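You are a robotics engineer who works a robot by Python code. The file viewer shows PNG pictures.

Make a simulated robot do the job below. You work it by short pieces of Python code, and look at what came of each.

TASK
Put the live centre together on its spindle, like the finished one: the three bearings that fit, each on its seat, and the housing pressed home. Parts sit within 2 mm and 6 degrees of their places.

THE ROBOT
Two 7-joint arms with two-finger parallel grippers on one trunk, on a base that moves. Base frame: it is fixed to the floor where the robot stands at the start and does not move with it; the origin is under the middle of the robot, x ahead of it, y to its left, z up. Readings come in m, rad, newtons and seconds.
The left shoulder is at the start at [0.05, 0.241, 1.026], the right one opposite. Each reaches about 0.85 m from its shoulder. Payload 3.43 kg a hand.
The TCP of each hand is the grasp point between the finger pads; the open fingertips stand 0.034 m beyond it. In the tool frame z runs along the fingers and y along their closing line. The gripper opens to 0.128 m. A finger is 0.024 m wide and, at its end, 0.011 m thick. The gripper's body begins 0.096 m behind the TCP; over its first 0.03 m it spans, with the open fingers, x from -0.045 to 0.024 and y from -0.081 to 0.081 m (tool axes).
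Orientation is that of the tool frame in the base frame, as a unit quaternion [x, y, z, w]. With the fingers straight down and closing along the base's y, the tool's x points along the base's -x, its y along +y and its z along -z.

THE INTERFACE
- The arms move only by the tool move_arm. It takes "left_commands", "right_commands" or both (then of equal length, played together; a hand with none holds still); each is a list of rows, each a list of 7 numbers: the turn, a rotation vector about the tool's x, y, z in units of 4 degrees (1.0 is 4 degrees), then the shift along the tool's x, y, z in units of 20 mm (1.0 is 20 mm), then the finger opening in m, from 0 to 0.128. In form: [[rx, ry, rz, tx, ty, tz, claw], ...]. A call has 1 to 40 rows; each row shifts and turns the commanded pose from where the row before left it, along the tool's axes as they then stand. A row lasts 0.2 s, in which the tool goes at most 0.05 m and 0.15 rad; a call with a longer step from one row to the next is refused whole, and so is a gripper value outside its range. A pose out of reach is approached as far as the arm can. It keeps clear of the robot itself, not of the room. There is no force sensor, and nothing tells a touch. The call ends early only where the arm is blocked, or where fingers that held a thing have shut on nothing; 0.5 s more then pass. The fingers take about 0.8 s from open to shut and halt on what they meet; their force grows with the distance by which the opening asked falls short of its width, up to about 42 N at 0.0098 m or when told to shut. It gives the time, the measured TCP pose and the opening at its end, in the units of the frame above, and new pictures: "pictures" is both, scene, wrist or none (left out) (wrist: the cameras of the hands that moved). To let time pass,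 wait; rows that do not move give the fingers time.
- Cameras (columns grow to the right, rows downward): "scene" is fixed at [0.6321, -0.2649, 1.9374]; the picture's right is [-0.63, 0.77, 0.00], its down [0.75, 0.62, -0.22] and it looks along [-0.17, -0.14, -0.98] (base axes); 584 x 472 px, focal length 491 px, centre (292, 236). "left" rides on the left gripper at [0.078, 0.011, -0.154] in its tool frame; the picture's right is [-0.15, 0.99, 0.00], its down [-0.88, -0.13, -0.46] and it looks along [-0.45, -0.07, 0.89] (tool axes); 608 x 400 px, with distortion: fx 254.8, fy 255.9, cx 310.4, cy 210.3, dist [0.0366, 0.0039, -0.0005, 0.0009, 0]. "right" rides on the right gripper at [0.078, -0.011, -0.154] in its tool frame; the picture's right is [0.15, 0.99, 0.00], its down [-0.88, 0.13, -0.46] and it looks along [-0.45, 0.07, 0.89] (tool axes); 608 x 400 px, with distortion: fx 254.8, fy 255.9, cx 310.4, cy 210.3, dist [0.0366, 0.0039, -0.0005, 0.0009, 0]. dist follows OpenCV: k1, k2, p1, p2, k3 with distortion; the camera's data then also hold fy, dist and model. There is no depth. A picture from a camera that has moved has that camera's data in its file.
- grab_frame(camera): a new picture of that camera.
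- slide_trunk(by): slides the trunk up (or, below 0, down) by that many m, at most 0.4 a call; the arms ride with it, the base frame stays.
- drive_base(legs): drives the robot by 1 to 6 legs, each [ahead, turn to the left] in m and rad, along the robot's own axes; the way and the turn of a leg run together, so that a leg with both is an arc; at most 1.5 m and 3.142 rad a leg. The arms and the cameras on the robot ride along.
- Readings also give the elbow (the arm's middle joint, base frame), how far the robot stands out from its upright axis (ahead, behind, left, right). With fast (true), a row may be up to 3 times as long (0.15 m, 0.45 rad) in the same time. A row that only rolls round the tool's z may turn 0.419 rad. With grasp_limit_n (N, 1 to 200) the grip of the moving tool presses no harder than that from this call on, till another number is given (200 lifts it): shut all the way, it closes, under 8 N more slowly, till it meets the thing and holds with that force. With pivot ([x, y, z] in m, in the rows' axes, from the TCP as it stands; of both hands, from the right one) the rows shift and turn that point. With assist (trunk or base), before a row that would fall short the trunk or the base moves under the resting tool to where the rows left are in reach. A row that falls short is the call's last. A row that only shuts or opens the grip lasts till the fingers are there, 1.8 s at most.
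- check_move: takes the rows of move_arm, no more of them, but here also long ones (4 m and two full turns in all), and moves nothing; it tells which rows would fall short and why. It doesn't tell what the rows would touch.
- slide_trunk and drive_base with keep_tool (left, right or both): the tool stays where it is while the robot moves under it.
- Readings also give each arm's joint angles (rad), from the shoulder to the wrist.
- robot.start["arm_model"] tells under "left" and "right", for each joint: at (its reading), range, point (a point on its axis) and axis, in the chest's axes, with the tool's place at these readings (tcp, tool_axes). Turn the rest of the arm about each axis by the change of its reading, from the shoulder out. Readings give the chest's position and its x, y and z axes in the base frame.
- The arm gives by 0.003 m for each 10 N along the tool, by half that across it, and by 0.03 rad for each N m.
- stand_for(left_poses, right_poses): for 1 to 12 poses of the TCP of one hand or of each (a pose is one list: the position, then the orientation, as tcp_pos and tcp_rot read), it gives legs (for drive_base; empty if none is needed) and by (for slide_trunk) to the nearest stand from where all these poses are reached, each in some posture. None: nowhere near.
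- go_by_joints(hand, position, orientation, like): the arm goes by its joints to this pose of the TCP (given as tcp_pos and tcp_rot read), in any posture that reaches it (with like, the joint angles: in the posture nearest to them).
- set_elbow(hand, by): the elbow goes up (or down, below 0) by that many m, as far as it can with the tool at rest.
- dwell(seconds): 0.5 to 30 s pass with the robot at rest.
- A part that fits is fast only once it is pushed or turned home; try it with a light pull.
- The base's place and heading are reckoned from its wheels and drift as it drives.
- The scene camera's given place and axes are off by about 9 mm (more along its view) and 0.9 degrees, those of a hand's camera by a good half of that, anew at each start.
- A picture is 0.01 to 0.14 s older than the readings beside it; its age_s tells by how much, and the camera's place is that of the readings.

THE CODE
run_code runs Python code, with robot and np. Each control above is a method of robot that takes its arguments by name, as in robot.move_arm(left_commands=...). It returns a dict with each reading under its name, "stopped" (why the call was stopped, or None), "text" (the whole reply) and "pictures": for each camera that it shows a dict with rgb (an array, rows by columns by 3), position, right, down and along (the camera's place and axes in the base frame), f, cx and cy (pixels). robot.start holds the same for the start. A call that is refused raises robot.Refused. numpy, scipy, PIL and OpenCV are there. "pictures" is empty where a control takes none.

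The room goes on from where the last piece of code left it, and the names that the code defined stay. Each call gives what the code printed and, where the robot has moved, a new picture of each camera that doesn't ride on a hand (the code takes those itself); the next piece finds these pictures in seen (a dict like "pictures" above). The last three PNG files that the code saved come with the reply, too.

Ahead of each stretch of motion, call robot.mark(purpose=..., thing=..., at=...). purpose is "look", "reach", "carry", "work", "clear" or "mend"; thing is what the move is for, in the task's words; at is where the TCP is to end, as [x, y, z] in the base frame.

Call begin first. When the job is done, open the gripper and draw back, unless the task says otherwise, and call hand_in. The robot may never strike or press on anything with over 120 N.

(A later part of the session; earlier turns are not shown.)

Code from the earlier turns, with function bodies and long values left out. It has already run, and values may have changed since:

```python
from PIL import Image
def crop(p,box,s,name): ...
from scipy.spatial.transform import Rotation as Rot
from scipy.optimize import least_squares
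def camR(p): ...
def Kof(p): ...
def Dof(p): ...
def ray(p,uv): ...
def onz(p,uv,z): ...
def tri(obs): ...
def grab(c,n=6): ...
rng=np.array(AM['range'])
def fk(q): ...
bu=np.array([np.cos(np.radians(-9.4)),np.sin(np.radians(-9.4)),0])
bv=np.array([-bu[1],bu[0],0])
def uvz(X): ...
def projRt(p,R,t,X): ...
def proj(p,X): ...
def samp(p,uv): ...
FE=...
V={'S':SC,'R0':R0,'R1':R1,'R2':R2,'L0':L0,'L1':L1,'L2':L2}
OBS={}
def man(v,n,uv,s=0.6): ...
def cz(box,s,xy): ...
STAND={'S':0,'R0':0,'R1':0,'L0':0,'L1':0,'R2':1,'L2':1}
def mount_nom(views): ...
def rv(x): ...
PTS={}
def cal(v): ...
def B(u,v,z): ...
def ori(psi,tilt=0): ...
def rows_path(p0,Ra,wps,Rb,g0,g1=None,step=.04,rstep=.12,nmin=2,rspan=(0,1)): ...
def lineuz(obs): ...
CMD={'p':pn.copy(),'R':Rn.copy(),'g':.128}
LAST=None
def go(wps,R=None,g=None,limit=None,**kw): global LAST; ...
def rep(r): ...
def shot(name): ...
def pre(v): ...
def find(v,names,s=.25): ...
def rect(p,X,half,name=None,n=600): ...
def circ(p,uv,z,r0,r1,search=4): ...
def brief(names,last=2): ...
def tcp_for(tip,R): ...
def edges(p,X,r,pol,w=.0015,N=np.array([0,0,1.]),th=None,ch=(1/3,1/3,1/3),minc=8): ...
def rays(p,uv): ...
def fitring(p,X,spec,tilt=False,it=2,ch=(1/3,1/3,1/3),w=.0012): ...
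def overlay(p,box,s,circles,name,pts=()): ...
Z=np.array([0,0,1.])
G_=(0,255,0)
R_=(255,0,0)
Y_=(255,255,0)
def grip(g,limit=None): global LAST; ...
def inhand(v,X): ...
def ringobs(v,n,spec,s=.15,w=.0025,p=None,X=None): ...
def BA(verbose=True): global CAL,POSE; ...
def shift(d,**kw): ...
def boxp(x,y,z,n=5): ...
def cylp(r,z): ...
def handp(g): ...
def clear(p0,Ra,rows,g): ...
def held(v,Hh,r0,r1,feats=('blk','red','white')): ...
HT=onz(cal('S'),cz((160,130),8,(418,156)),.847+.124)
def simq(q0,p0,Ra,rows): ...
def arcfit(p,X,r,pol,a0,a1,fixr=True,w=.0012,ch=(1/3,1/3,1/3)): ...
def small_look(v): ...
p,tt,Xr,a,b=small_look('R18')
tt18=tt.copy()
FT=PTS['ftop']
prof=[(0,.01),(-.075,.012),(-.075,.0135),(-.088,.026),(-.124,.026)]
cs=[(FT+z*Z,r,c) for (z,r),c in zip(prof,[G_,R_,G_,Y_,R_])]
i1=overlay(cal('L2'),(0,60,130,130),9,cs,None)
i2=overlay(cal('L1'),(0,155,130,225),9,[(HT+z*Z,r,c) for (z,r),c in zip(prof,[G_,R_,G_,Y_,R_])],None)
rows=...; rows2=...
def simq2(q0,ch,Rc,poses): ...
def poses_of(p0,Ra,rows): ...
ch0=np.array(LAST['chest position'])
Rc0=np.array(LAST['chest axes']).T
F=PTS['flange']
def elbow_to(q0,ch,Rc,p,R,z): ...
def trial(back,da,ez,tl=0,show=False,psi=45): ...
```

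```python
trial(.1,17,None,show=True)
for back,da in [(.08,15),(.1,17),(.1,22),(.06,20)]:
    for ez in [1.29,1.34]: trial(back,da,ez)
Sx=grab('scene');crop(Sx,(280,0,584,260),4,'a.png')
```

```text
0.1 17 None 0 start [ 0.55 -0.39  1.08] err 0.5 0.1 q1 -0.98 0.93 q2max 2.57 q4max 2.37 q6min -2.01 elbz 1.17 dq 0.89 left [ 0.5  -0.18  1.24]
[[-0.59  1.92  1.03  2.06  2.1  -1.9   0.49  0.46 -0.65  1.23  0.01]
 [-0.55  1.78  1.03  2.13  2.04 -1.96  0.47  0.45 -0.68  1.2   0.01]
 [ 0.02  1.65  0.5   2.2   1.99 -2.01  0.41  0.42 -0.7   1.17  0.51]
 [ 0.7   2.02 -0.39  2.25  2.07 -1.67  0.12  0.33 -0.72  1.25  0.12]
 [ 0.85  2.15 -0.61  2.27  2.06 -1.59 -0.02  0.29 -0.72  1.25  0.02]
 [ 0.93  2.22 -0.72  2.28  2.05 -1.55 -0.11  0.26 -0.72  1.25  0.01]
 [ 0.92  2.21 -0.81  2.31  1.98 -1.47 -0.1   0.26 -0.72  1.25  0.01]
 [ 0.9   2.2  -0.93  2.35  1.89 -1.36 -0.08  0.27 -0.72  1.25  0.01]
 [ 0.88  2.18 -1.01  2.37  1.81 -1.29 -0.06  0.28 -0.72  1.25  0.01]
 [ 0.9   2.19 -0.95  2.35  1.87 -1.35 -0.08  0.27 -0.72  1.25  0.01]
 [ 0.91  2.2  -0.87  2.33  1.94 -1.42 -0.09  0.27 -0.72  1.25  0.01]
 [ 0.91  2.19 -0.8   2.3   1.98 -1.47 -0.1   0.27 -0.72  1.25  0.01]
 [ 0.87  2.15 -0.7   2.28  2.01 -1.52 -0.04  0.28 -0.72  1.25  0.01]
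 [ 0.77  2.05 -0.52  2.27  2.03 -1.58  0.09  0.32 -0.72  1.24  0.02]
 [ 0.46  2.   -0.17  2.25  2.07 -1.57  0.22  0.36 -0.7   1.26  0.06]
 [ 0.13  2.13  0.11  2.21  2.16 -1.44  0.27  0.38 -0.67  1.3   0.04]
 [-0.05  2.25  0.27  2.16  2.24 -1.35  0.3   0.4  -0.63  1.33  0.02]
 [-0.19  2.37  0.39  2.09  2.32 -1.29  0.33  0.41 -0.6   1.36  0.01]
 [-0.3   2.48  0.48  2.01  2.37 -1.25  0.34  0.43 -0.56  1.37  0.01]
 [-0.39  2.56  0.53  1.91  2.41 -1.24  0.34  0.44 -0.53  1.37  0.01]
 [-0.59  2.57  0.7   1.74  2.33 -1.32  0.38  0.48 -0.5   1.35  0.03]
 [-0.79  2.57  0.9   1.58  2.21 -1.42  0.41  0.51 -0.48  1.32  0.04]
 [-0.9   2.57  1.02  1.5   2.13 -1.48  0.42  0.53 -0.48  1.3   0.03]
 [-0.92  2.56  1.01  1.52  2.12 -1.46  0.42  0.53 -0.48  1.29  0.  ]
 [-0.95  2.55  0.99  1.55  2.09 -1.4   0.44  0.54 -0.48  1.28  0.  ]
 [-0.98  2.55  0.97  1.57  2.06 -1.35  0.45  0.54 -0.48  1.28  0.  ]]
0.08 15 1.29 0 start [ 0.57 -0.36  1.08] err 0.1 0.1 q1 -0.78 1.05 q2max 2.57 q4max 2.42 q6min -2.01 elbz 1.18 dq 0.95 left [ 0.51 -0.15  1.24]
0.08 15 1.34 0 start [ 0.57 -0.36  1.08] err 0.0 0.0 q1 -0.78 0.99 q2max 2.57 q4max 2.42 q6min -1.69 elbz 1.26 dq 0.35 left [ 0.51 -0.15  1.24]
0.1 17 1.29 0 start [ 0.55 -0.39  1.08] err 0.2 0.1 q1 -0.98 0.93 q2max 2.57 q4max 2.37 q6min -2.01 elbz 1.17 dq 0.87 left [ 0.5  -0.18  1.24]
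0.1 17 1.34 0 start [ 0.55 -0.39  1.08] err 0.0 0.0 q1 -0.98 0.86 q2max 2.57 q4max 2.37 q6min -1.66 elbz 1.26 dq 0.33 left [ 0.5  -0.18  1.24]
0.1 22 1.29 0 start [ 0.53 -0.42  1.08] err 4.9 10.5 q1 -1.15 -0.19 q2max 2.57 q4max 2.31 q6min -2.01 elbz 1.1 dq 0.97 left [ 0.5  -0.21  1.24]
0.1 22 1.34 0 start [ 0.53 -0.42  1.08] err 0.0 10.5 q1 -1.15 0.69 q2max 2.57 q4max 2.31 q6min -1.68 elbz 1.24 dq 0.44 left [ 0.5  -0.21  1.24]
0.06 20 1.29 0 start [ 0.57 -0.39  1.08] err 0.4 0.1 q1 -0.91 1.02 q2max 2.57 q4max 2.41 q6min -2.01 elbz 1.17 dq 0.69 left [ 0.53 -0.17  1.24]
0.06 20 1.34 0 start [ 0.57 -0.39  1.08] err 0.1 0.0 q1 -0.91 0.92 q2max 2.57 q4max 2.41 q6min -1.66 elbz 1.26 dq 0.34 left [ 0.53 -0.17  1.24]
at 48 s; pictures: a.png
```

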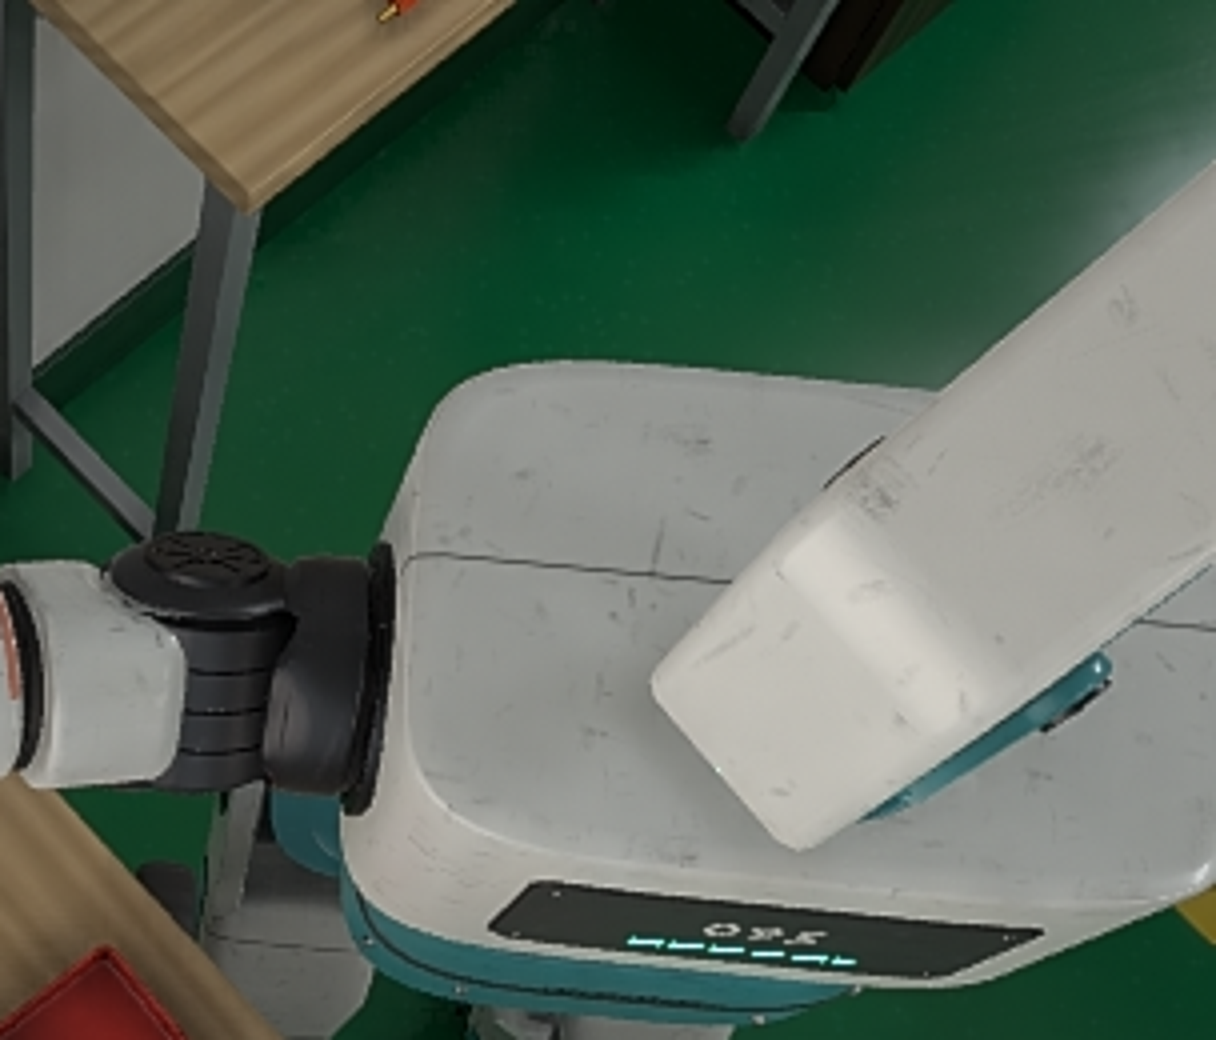

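```python
CMD['p']=tt18-.0005*Z
up=tt18+.13*Z-.03*bu-.015*bv
robot.mark(purpose='clear',thing='small bearing',at=[float(x) for x in up])
grip(.05)
go([tt18+.04*Z,up],ori(60,0),.05,rspan=(.2,1),step=.035)
shot('R19');crop(V['R19'],(0,0,608,400),2,'a.png')
find('R19',['blk','white','blue'],.15);find('R19',['l2'],.3);brief([],1);ringobs('R19','ftop',[(.00995,0)],.3,w=.0008);brief(['stop'],1)
F=PTS['flange'];p=cal('R19');c=proj(p,F+.02*Z)[0].astype(int)
cs=[(F+.012*Z,.021,Y_),(F+.021*Z,.014,G_),(F+.034*Z,.011,R_)]
overlay(p,(c[0]-28,c[1]-28,c[0]+28,c[1]+28),16,cs,'b.png')
Lx=grab('left');pl=cal('L2');pl['rgb']=Lx['rgb'];pl.pop('spl',None);overlay(pl,(115,105,170,150),18,cs,'c.png')
```

```text
t 49.1 stopped None tcp-cmd mm [-1.5  0.4 -1.1] rot deg [ 0.09 -0.38 -0.01] open 0.0497
  q [-0.803, 1.936, 0.899, 2.159, 1.888, -1.614, 0.527] elbow uvz [ 0.665  -0.4655  1.2182] chest [0.1638, -0.2126, 1.1367]
t 50.8 stopped None tcp-cmd mm [-0.4 -2.2 -0.3] rot deg [ 0.1   0.05 -0.07] open 0.0497
  q [-0.485, 1.876, 1.1, 2.176, 2.152, -1.871, 0.634] elbow uvz [ 0.6407 -0.4963  1.2291] chest [0.1631, -0.2134, 1.1365]
R19 blk [182.5  95.9] [-0.2 -0.5] 6.9
R19 white [410.7 197. ] [ 0.  -0.4] 19.1
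R19 blue [282.1 -16.3] [ 0.7 -3.3] 11.8
R19 l2 [90.3 30.2] [ 0.1 -0.6] 14.5
R19 4 rms 0.56 [('blue', array([-0.5,  1.5]))] [ 1.  -0.7 -0.1  0.1  0.2 -0.2]
R [-4.5 -8.8  3.2 -1.8  1.4  5.4] +- [1.3 1.2 0.8 0.3 0.4 0.6]
('st', 0) [-7.3 -2.8 15.5  0.1 -0.1 -0.1] +- [0.9 0.9 1.7 0.4 0.5 0.5]
R19 ftop [245.38 102.32] [19.73] 0.15
R19 5 rms 0.50 [('blue', array([-0.5,  1.5]))] [ 1.  -0.8 -0.1  0.1  0.2 -0.2]
R [-4.5 -8.8  3.2 -1.8  1.4  5.4] +- [1.3 1.2 0.8 0.3 0.4 0.6]
('st', 0) [-7.3 -2.8 15.5  0.1 -0.1 -0.1] +- [0.9 0.9 1.7 0.4 0.5 0.5]
('p', 'stop') [ 612.2 -305.9  938.3] +- [0.3 0.4 0.8]
at 51 s; pictures: scene, a.png, b.png, c.png
```

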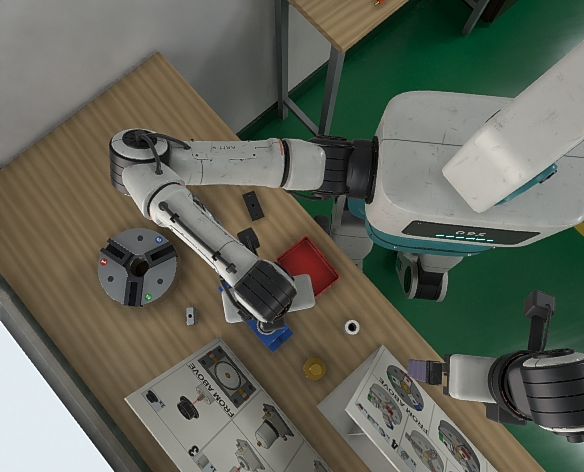

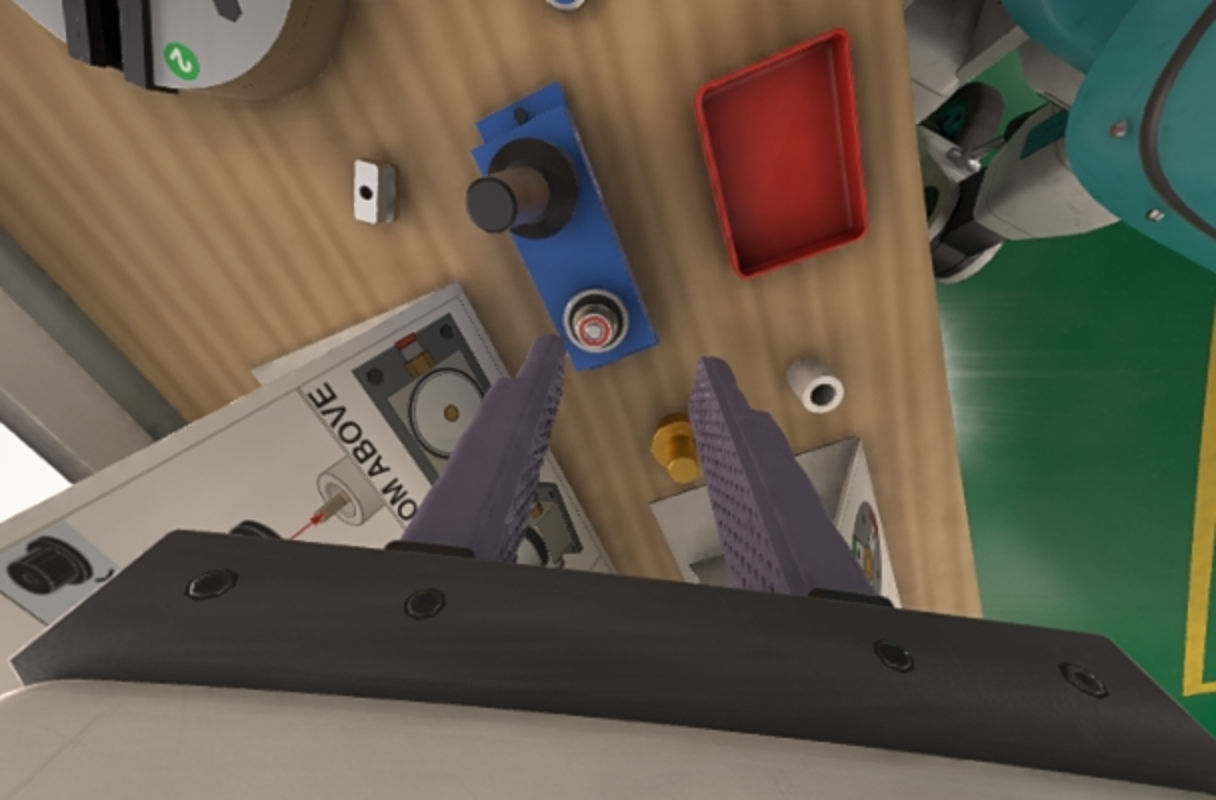

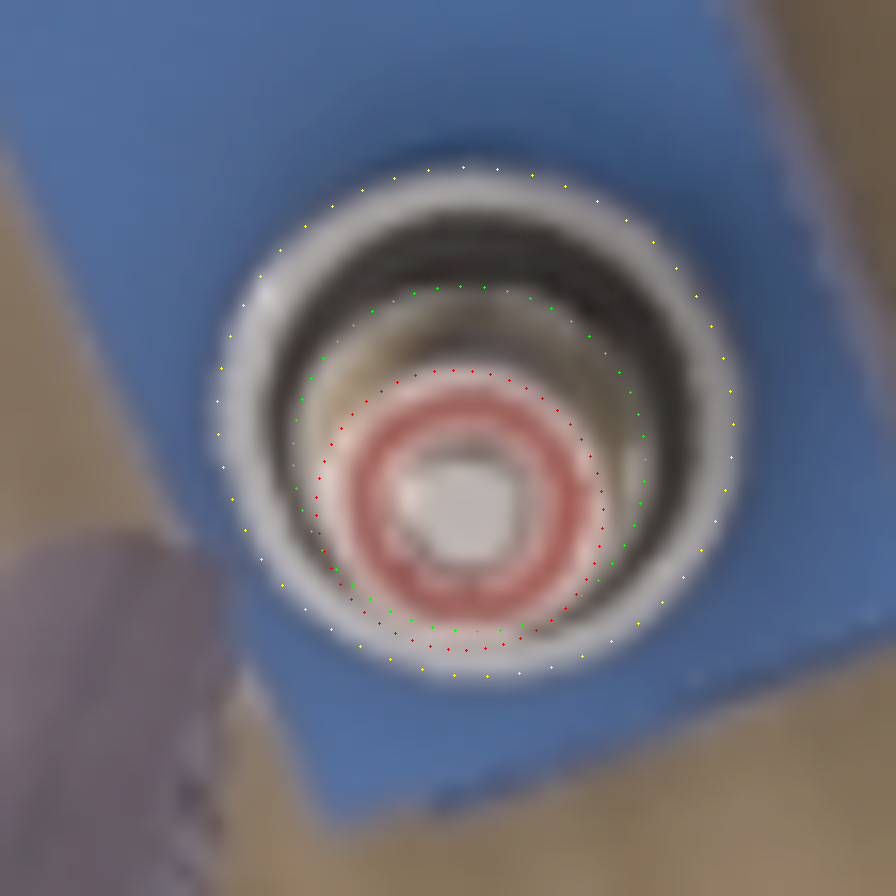

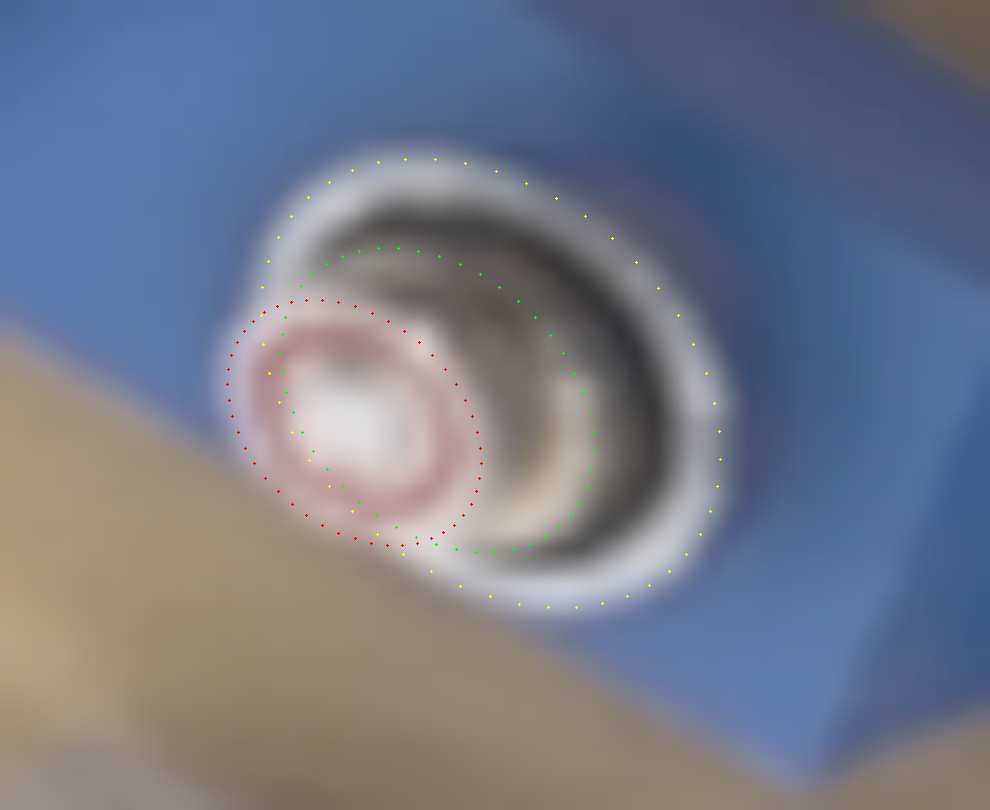

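```python
del OBS['R19']['blue']
def find(v,names,s=.25,search=4):
    p=pre(v)
    for n in names:
        uv=proj(p,PTS[n])[0]
        if not(12<uv[0]<596 and 12<uv[1]<262): print(v,n,'out of view');continue
        u,e=circ(p,uv,PTS[n][2],*FE[n][1:],search=search);OBS[v][n]=(u,s);print(v,n,u.round(1),(u-uv).round(1),round(e,1))
brief(['stop'],1);p=cal('R19');ST=PTS['stop'];u,e=circ(p,proj(p,ST)[0],ST[2],.005,.0102,2);DAX=onz(p,u,ST[2])-ST;print('axis offset',DAX*1e3)
robot.mark(purpose='reach',thing='housing',at=[float(x) for x in HT-.038*Z])
r=robot.drive_base(legs=[[-0.08,-0.262]]);print(r['stopped'],r['robot x, y, heading'],r['right_tcp_pos'],r['right_elbow'])
r=robot.set_elbow(hand='right',by=float(1.345-r['right_elbow'][2]));LAST=r;print(r['text'])
CUR=2;shot('R20');crop(V['R20'],(0,0,608,400),2,'a.png')
V['L20']=grab('left');STAND['L20']=2;OBS['L20']={};crop(V['L20'],(0,0,608,400),2,'b.png')
for v in ['R20','L20']: print({n:proj(pre(v),PTS[n])[0].round().tolist() for n in ['blk','blue','pl','l1','l2','l3','h1','h2','h3','white','ftop','cdot','stop','b2']})
```

```text
R19 4 rms 0.05 [] [ 0.5 -0.3 -0.1  0.1  0.3  0. ]
R [-4.2 -8.5  3.2 -1.8  1.5  5.4] +- [1.3 1.2 0.8 0.3 0.4 0.6]
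('st', 0) [-6.8 -2.8 15.6  0.1 -0.  -0.1] +- [0.9 0.9 1.7 0.4 0.5 0.5]
('p', 'stop') [ 612.2 -305.9  938.3] +- [0.3 0.4 0.8]
axis offset [-0.8349 -0.273   0.    ]
None [0.094, -0.2477, 0.317] [0.4705, -0.4571, 1.0901] [0.3657, -0.7203, 1.2296]
t: 54.0
left_tcp_pos: [0.455, -0.1625, 1.2413]
left_tcp_rot: [-0.159, 0.987, 0.0, 0.001]
left_opening: 0.128
left_joint angles: [2.272, 0.002, -1.379, 1.098, 2.166, -2.011, 1.304]
left_elbow: [0.2944, 0.0509, 1.338]
right_tcp_pos: [0.4701, -0.4571, 1.0901]
right_tcp_rot: [-0.301, 0.954, -0.002, 0.001]
right_opening: 0.0497
right_joint angles: [0.159, 2.297, 0.227, 2.178, 2.381, -1.461, 0.295]
right_elbow: [0.274, -0.6842, 1.3469]
trunk travel left (down, up): [-0.307, 0.094]
robot x, y, heading: [0.0937, -0.2478, 0.317]
stands out: [0.416, 0.28, 0.294, 0.544]
chest position: [0.0928, -0.2485, 1.137]
chest axes: [[0.9497, 0.3133, 0.0002], [-0.3133, 0.9497, -0.0005], [-0.0003, 0.0004, 1.0]]
{'blk': [228.0, 243.0], 'blue': [281.0, 159.0], 'pl': [311.0, 87.0], 'l1': [79.0, 183.0], 'l2': [165.0, 232.0], 'l3': [157.0, 154.0], 'h1': [125.0, 149.0], 'h2': [102.0, 207.0], 'h3': [176.0, 214.0], 'white': [425.0, 271.0], 'ftop': [281.0, 294.0], 'cdot': [276.0, 312.0], 'stop': [323.0, 283.0], 'b2': [335.0, 266.0]}
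{'blk': [170.0, 216.0], 'blue': [154.0, 137.0], 'pl': [128.0, 75.0], 'l1': [59.0, 221.0], 'l2': [122.0, 227.0], 'l3': [76.0, 177.0], 'h1': [61.0, 185.0], 'h2': [80.0, 230.0], 'h3': [117.0, 210.0], 'white': [305.0, 153.0], 'ftop': [155.0, 210.0], 'cdot': [230.0, 247.0], 'stop': [225.0, 202.0], 'b2': [254.0, 192.0]}
at 54 s; pictures: scene, a.png, b.png
```

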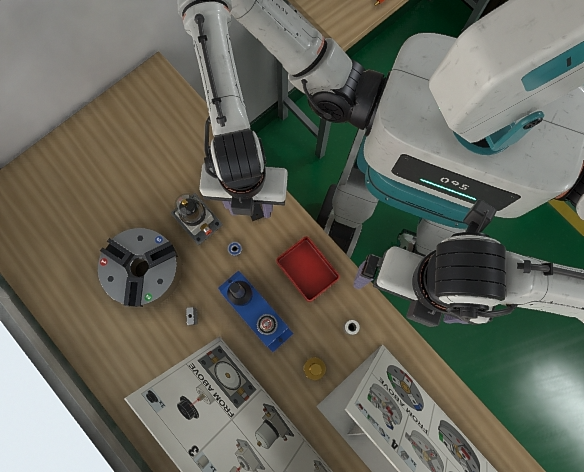

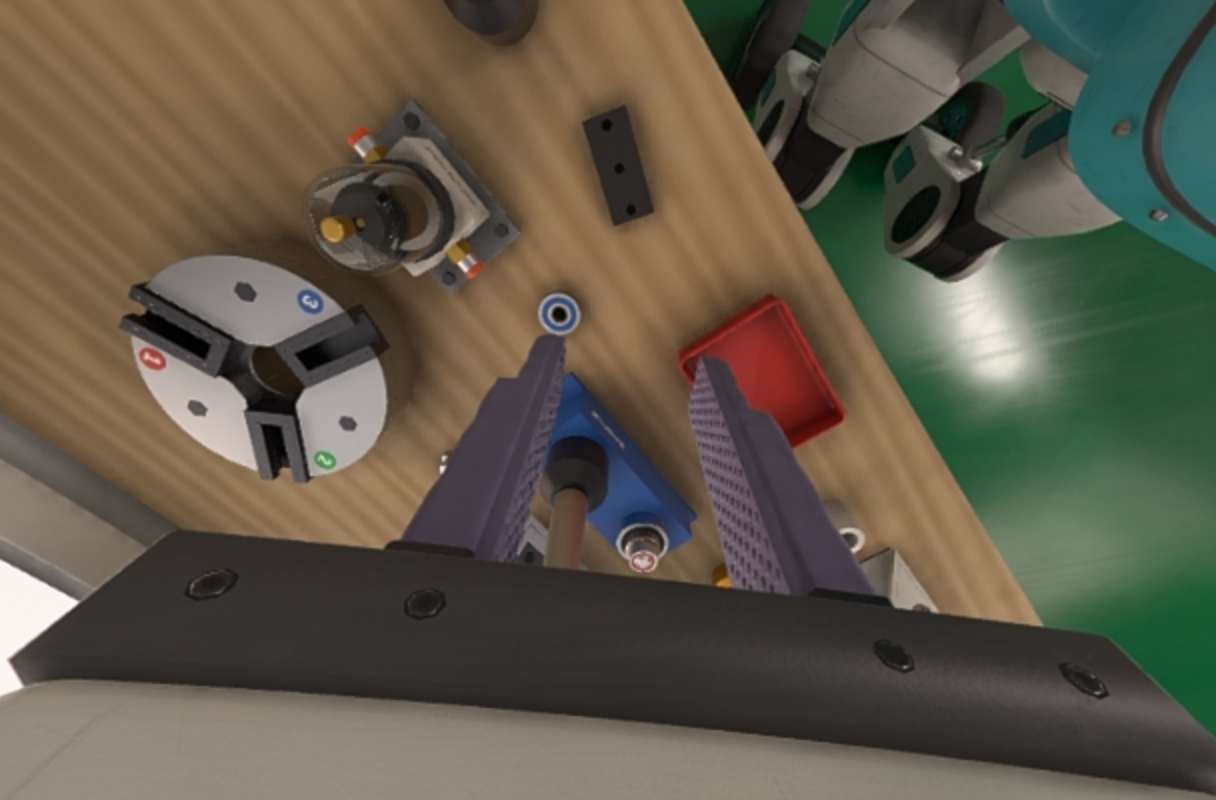

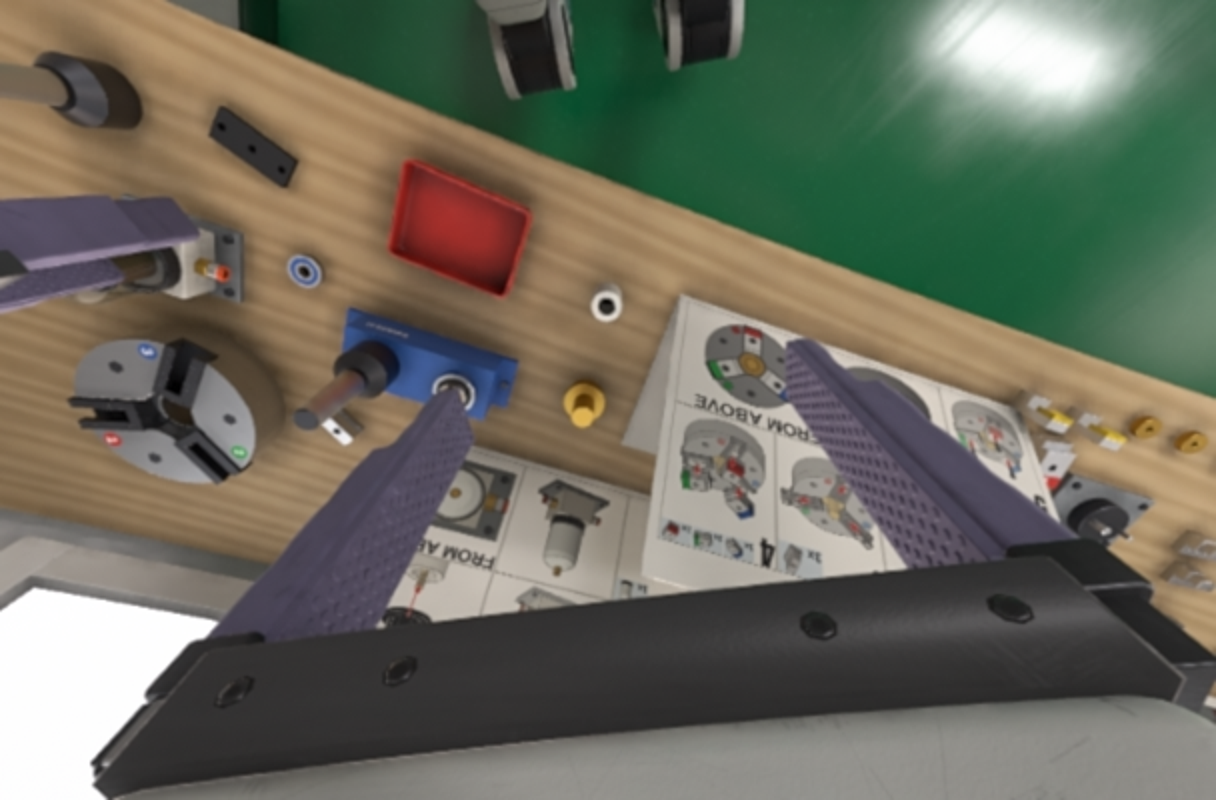

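```python
ini3={'R20':{'blue':(279,157),'pl':(309.3,83.7),'l1':(75.5,179.3),'l2':(162,230),'l3':(155,150.3),'h1':(122.3,145.5),'h2':(98.5,204),'h3':(173.7,211.5)},
'L20':{'blue':(152,135.3),'pl':(125.5,74.3),'white':(302.5,152.3),'l1':(56,219.5),'l2':(119.5,225.7),'l3':(73.3,175),'h1':(57.5,183.5),'h2':(77,228.5),'h3':(114.7,209.3)}}
for v in ini3:
    for n,uv in ini3[v].items():
        u,e=circ(pre(v),uv,PTS[n][2],*FE[n][1:],search=2);OBS[v][n]=(u,0.3)
REF=2
CAL.pop(('st',0))
brief(['stop','flange','blue','ftop'],2)
HT=onz(cal('S'),cz((160,130),8,(418,156)),.8485+.124);print(HT)
Rt,tt=POSE['R20'][1];CMD.update(p=tt.copy(),R=Rt.copy());Rh=ori(45)
wps=[HT+.06*Z];rows=rows_path(tt,Rt,wps,Rh,.05)+rows_path(wps[-1],Rh,[HT-.038*Z],Rh,.05)
print(clear(tt,Rt,rows,.05),robot.check_move(right_commands=rows)['text'])
go([HT+.085*Z+.03*bv+.008*bu,HT+.06*Z],Rh,.05,step=.035)
shot('R21');crop(V['R21'],(0,0,608,400),2,'a.png')
```

```text
R20 8 rms 0.06 [] [ 0.3  0.3  0.  -0.4  0.5 -0.1]
L20 9 rms 0.07 [] [ 0.3  0.   0.3  0.   0.1 -0.1]
R [-4.1 -8.7  3.2 -1.8  1.6  5.4] +- [1.2 1.2 0.8 0.3 0.4 0.6]
('st', 0) [-6.6 -3.9  9.1  0.1 -0.  -0.1] +- [0.9 1.  1.7 0.4 0.5 0.5]
('st', 1) [ 0.4 -1.1 -6.5 -0.   0.   0.1] +- [0.8 0.9 1.6 0.4 0.5 0.5]
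('p', 'blue') [ 529.5 -475.1  859.2] +- [0.7 0.6 0.9]
('p', 'flange') [ 611.9 -310.   903.8] +- [0.8 0.7 0.9]
('p', 'ftop') [ 598.2 -393.  1027.8] +- [0.7 0.6 0.7]
('p', 'stop') [ 611.9 -310.   938.2] +- [0.8 0.7 0.9]
[ 0.4087 -0.6249  0.9725]
{'card': 0.292, 'shank': 0.127, 'finbody': 0.148, 'white': 0.294, 'chuck': 0.17, 'filter': 0.03} every row is in reach
t 56.1 stopped None tcp-cmd mm [ 1.4  1.3 -0.1] rot deg [-0.11 -0.04  0.22] open 0.0497
  q [1.04, 2.314, -0.777, 2.304, 2.089, -1.604, -0.159] elbow uvz [ 0.2552 -0.7041  1.2483] chest [0.0926, -0.2492, 1.1357]
at 56 s; pictures: scene, a.png
```

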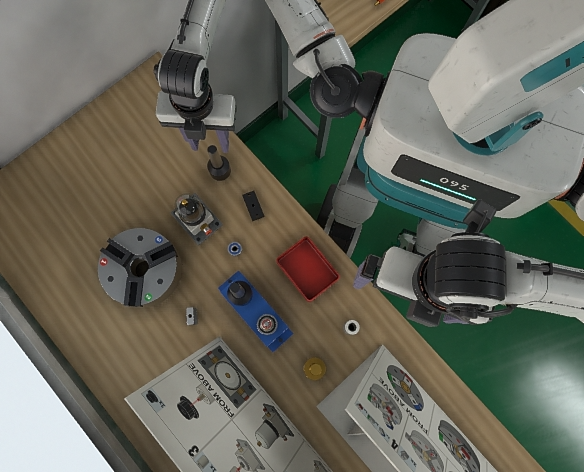

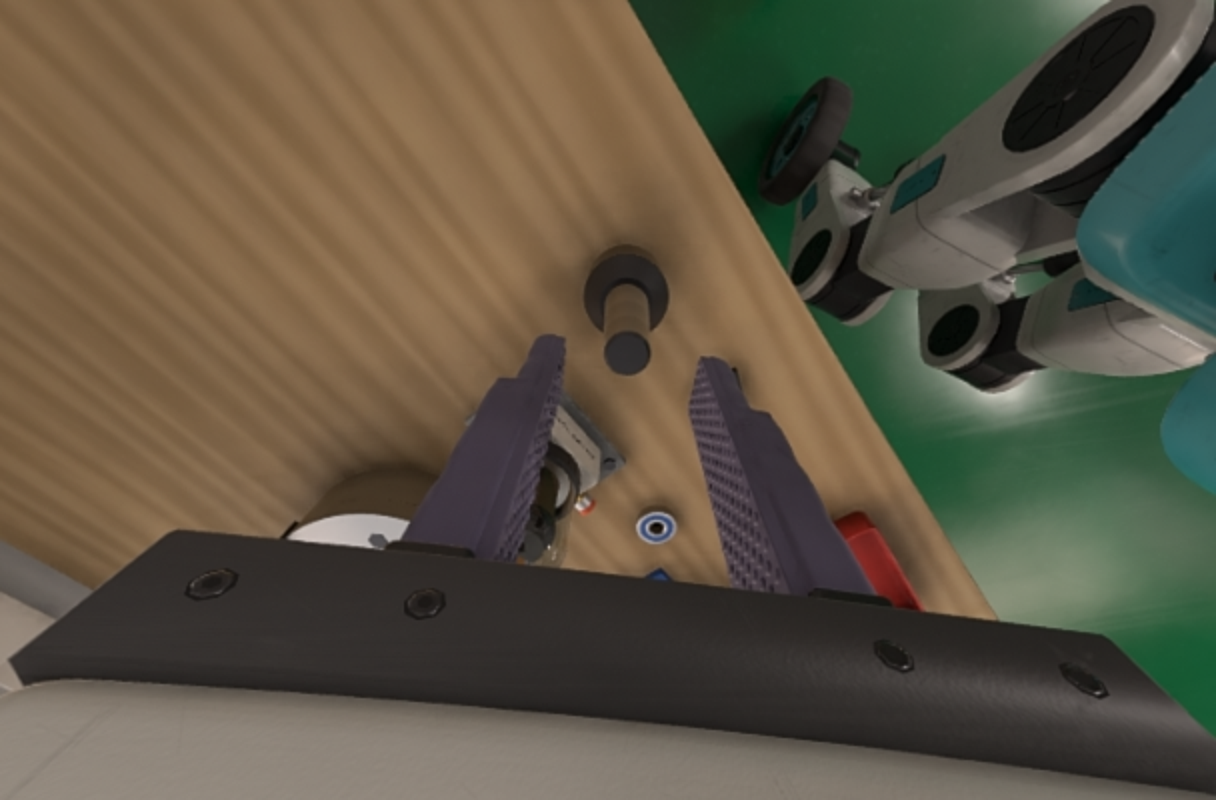

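```python
u,e=circ(pre('R21'),(328,263.5),PTS['blue'][2],*FE['blue'][1:],search=2);OBS['R21']['blue']=(u,.2)
PTS['htop']=HT.copy()
ringobs('R21','htop',[(.00995,0)],.2,w=.0015,X=onz(pre('R21'),(313.2,176),HT[2]))
ringobs('S','htop',[(.00995,1,(1,0,0))],.25,w=.003)
brief(['htop'],1)
HT=PTS['htop'];p=cal('R21')
print('top',fitring(p,HT,[(.00995,1,(1,0,0))],w=.001))
for z in [-.088,-.091,-.094]:
    print(z,arcfit(p,HT+z*Z,.025,1,-140,140,False,.002,(1,0,0)))
prof=[(0,.01),(-.076,.012),(-.078,.015),(-.092,.0248),(-.124,.0248)]
overlay(p,(280,115,345,195),13,[(HT+z*Z,r,c) for (z,r),c in zip(prof,[G_,R_,G_,Y_,R_])],'a.png')
FT=PTS['ftop']
i1=overlay(cal('L2'),(0,60,130,130),9,[(FT+z*Z,r,c) for (z,r),c in zip(prof,[G_,R_,G_,Y_,R_])],None)
i2=overlay(cal('L20'),(0,10,130,80),9,[(HT+z*Z,r,c) for (z,r),c in zip(prof,[G_,R_,G_,Y_,R_])],None)
Image.fromarray(np.vstack([i1,i2])).save('b.png')
```

```text
R21 htop [313.19 176.43] [20.14] 0.08
S htop [211.65 149.  ] [19.34] 0.5
R21 2 rms 0.02 [] [ 0.1 -0.5 -0.2  0.2 -0.3  0.5]
R [-4.2 -8.7  3.2 -1.8  1.5  5.4] +- [1.2 1.2 0.8 0.3 0.4 0.6]
('st', 0) [-6.7 -4.   9.1  0.1 -0.  -0.1] +- [0.8 0.9 1.7 0.4 0.5 0.5]
('st', 1) [ 0.4 -1.2 -6.5 -0.1  0.   0.1] +- [0.8 0.8 1.5 0.4 0.5 0.5]
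('p', 'htop') [ 409.6 -623.6  976.4] +- [0.5 0.5 1.3]
top (array([ 0.4096, -0.6236,  0.9764]), array([19.799]), array([0., 0.]), np.float64(0.07643602916727811))
-0.088 (array([ 0.4086, -0.6246,  0.8884]), np.float64(0.024441558668016505), np.float64(0.12793425773684514))
-0.091 (array([ 0.4091, -0.624 ,  0.8854]), np.float64(0.024691927692020766), np.float64(0.12945874378492767))
-0.094 (array([ 0.4096, -0.6235,  0.8824]), np.float64(0.024942119134219874), np.float64(0.1305686433007469))
at 56 s; pictures: a.png, b.png
```

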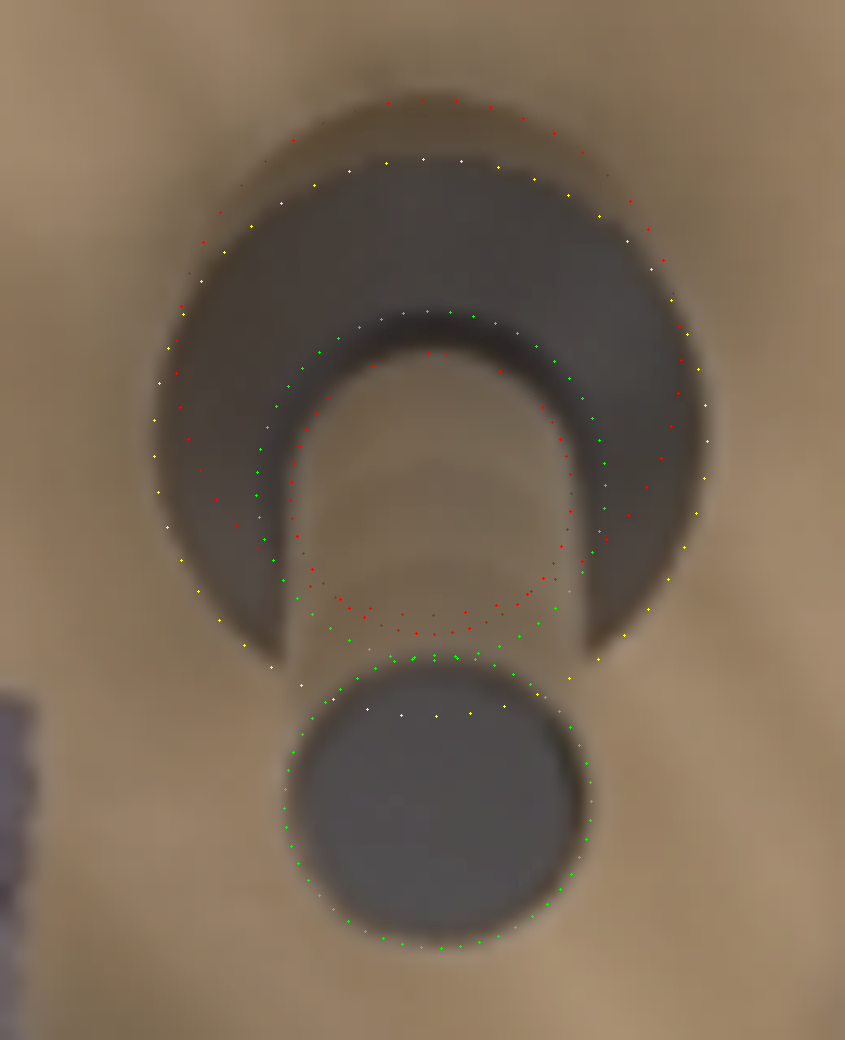

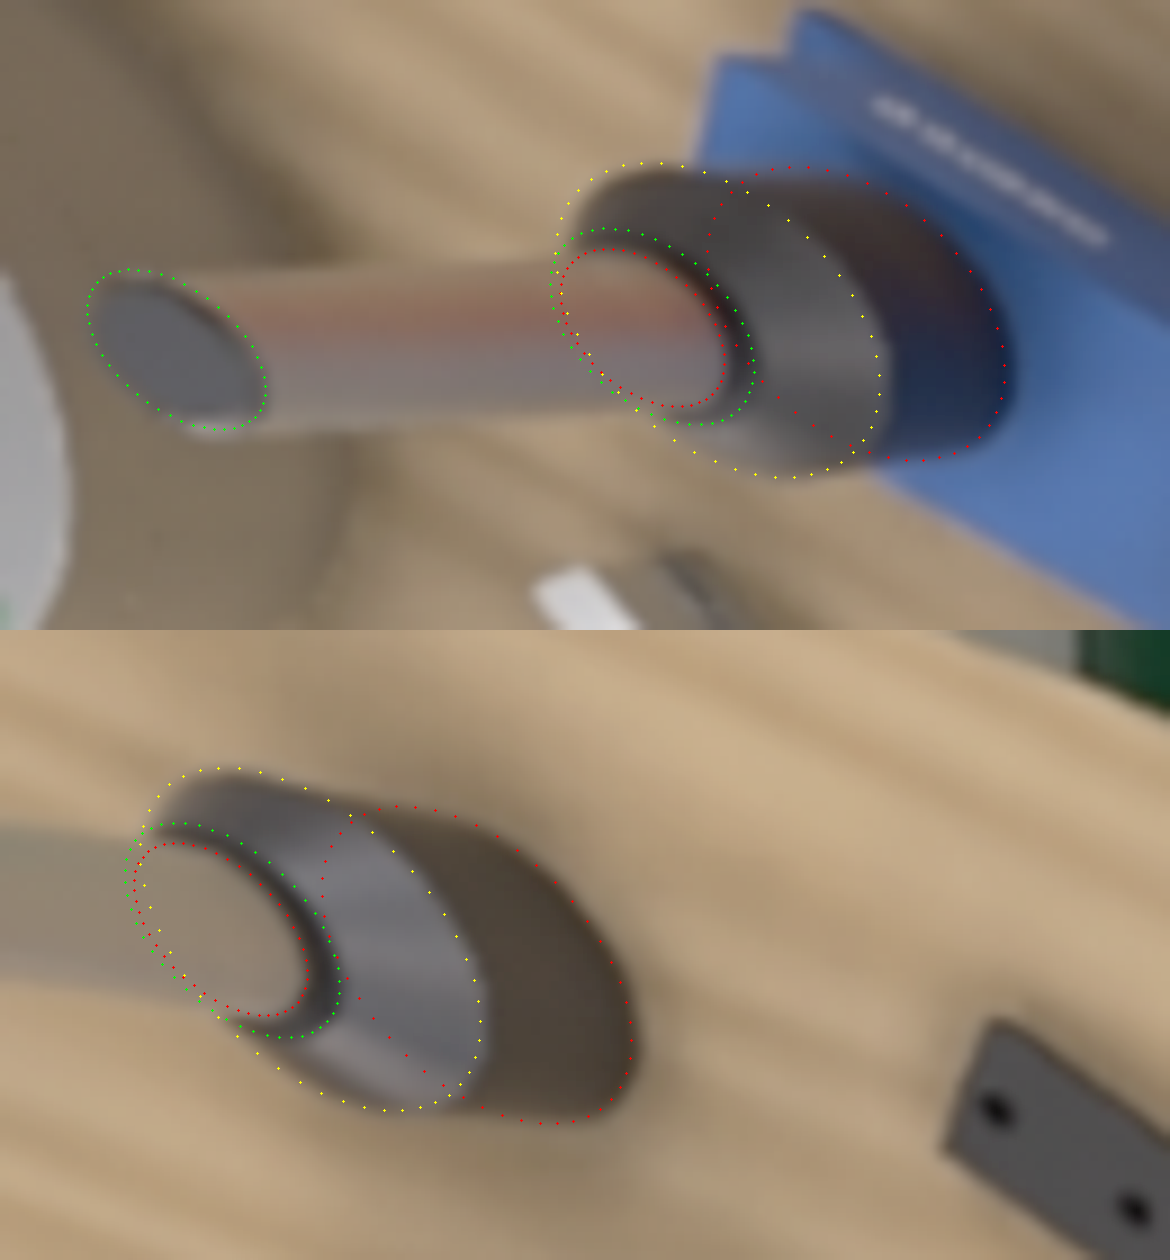

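```python
Rt,tt=POSE['R21'][1];print((tt-CMD['p'])*1e3,np.degrees(Rot.from_matrix(Rh.T@Rt).as_rotvec()))
CMD['p']=(tt+CMD['p'])/2
go([HT+.035*Z,HT-.041*Z],g=.046,step=.025)
grip(0.0,200)
shot('R22');crop(V['R22'],(0,0,608,400),2,'a.png');brief(['htop'],1)
HT=PTS['htop'];p=cal('R22')
prof=[(0,.01),(-.078,.012),(-.078,.015),(-.094,.025),(-.1275,.025)]
overlay(p,(265,115,365,290),6,[(HT+z*Z,r,c) for (z,r),c in zip(prof,[G_,R_,G_,Y_,R_])],'b.png')
print(arcfit(p,HT-.094*Z,.025,1,-80,80,False,.002,(1,0,0)),HT)
```

```text
[ 1.1541  1.9679 -0.9019] [-0.2293 -0.035   0.1651]
t 58.2 stopped None tcp-cmd mm [ 0.3 -0.6  1.3] rot deg [-0.11 -0.04  0.22] open 0.0456
  q [1.019, 2.29, -1.122, 2.41, 1.826, -1.319, -0.131] elbow uvz [ 0.2655 -0.7091  1.2422] chest [0.0927, -0.2493, 1.1357]
t 59.0 stopped None tcp-cmd mm [-0.1 -0.2  1.2] rot deg [-0.11 -0.04  0.22] open 0.0226
  q [1.019, 2.29, -1.122, 2.412, 1.826, -1.319, -0.129] elbow uvz [ 0.2655 -0.7091  1.2422] chest [0.0926, -0.2493, 1.1357]
R [-4.2 -8.7  3.2 -1.8  1.5  5.4] +- [1.2 1.2 0.8 0.3 0.4 0.6]
('st', 0) [-6.7 -4.   9.1  0.1 -0.  -0.1] +- [0.8 0.9 1.7 0.4 0.5 0.5]
('st', 1) [ 0.4 -1.2 -6.5 -0.1  0.   0.1] +- [0.8 0.8 1.5 0.4 0.5 0.5]
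('p', 'htop') [ 409.6 -623.6  976.4] +- [0.5 0.5 1.3]
(array([ 0.4098, -0.6236,  0.8824]), np.float64(0.025095273529321952), np.float64(0.273116768674097)) [ 0.4096 -0.6236  0.9764]
at 59 s; pictures: scene, a.png, b.png
```

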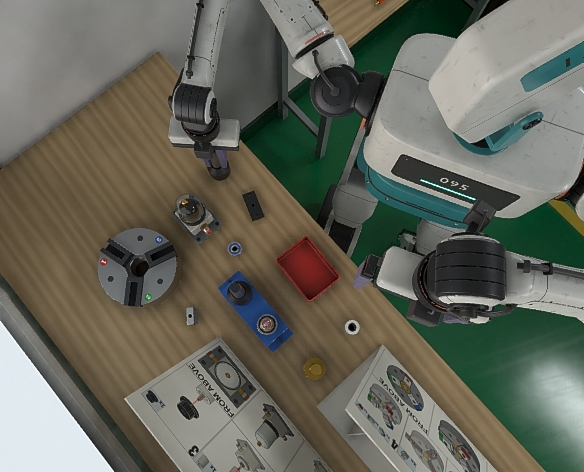

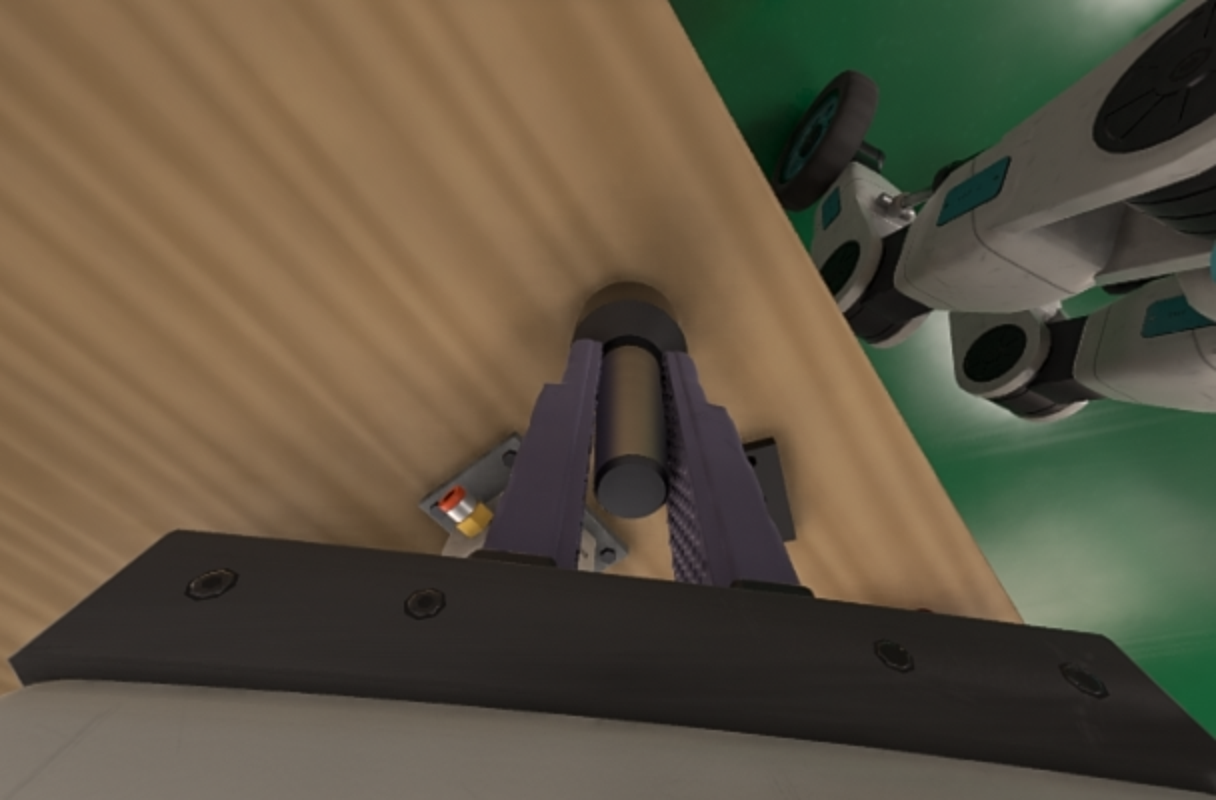

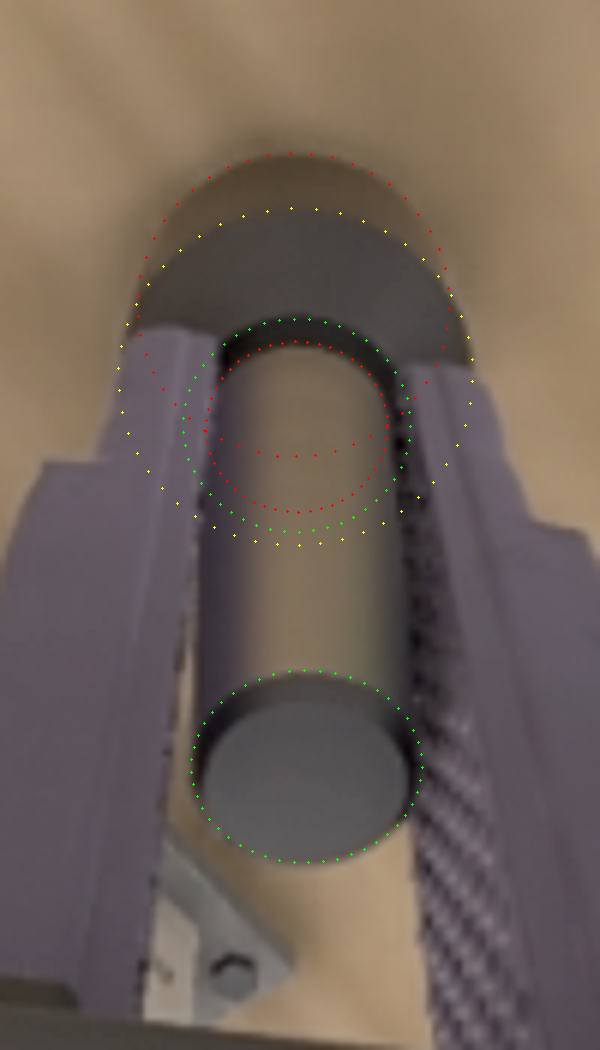

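```python
Rt,tt=POSE['R22'][1];HH=inhand('R22',HT);HB=inhand('R22',HT-.1275*Z);print(HH,HB)
CMD['p']=tt.copy();ST=PTS['stop'];F=PTS['flange'];AX=ST+np.array([-.0006,-.0001,0])
end=AX+.014*Z-Rh@HB
wps=[tt+.055*Z+.002*bv,B(.53,-.44,1.05),B(.58,-.30,1.058),B(.615,-.235,1.056),end]
rows=rows_path(CMD['p'],CMD['R'],wps,Rh,0,step=.035)
ps=np.array([p for p,R in poses_of(CMD['p'],CMD['R'],rows)]);print(np.array([uvz(p) for p in ps]).round(3))
dfin=np.linalg.norm(ps[:,:2]-PTS['ftop'][:2],axis=1).min();dfil=np.linalg.norm(ps[:,:2]-B(.62,-.49,0)[:2],axis=1).min();print(dfin,dfil,clear(CMD['p'],CMD['R'],rows,.023))
print(robot.check_move(right_commands=rows+rows_path(end,Rh,[end-.07*Z],Rh,0))['text'])
assert dfin>.06 and dfil>.085
robot.mark(purpose='carry',thing='housing',at=[float(x) for x in end-.05*Z])
go(wps,step=.035)
shot('R23');crop(V['R23'],(0,0,608,400),2,'a.png')
V['L23']=grab('left');crop(V['L23'],(100,120,320,290),5,'c.png')
```

```text
[-0.0012  0.0005 -0.0398] [-0.0012 -0.0001  0.0877]
[[ 0.505 -0.549  0.954]
 [ 0.505 -0.549  0.974]
 [ 0.505 -0.547  0.993]
 [ 0.507 -0.537  1.01 ]
 [ 0.512 -0.513  1.027]
 [ 0.52  -0.479  1.041]
 [ 0.529 -0.444  1.049]
 [ 0.538 -0.413  1.053]
 [ 0.548 -0.381  1.055]
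 [ 0.56  -0.348  1.057]
 [ 0.573 -0.317  1.058]
 [ 0.585 -0.289  1.058]
 [ 0.597 -0.262  1.057]
 [ 0.611 -0.24   1.056]
 [ 0.625 -0.225  1.053]
 [ 0.64  -0.214  1.047]
 [ 0.653 -0.207  1.04 ]]
0.06368922537380126 0.10049776844941856 {'card': 0.138, 'shank': 0.028, 'finbody': 0.062, 'white': 0.18, 'chuck': 0.17, 'filter': 0.035}
every row is in reach
t 63.5 stopped None tcp-cmd mm [ 0.8  1.1 -0.4] rot deg [ 0.11  0.04 -0.04] open 0.0226
  q [-0.799, 2.506, 0.918, 1.639, 2.164, -1.426, 0.45] elbow uvz [ 0.543  -0.4845  1.3075] chest [0.0935, -0.2498, 1.1367]
at 64 s; pictures: scene, a.png, c.png
```

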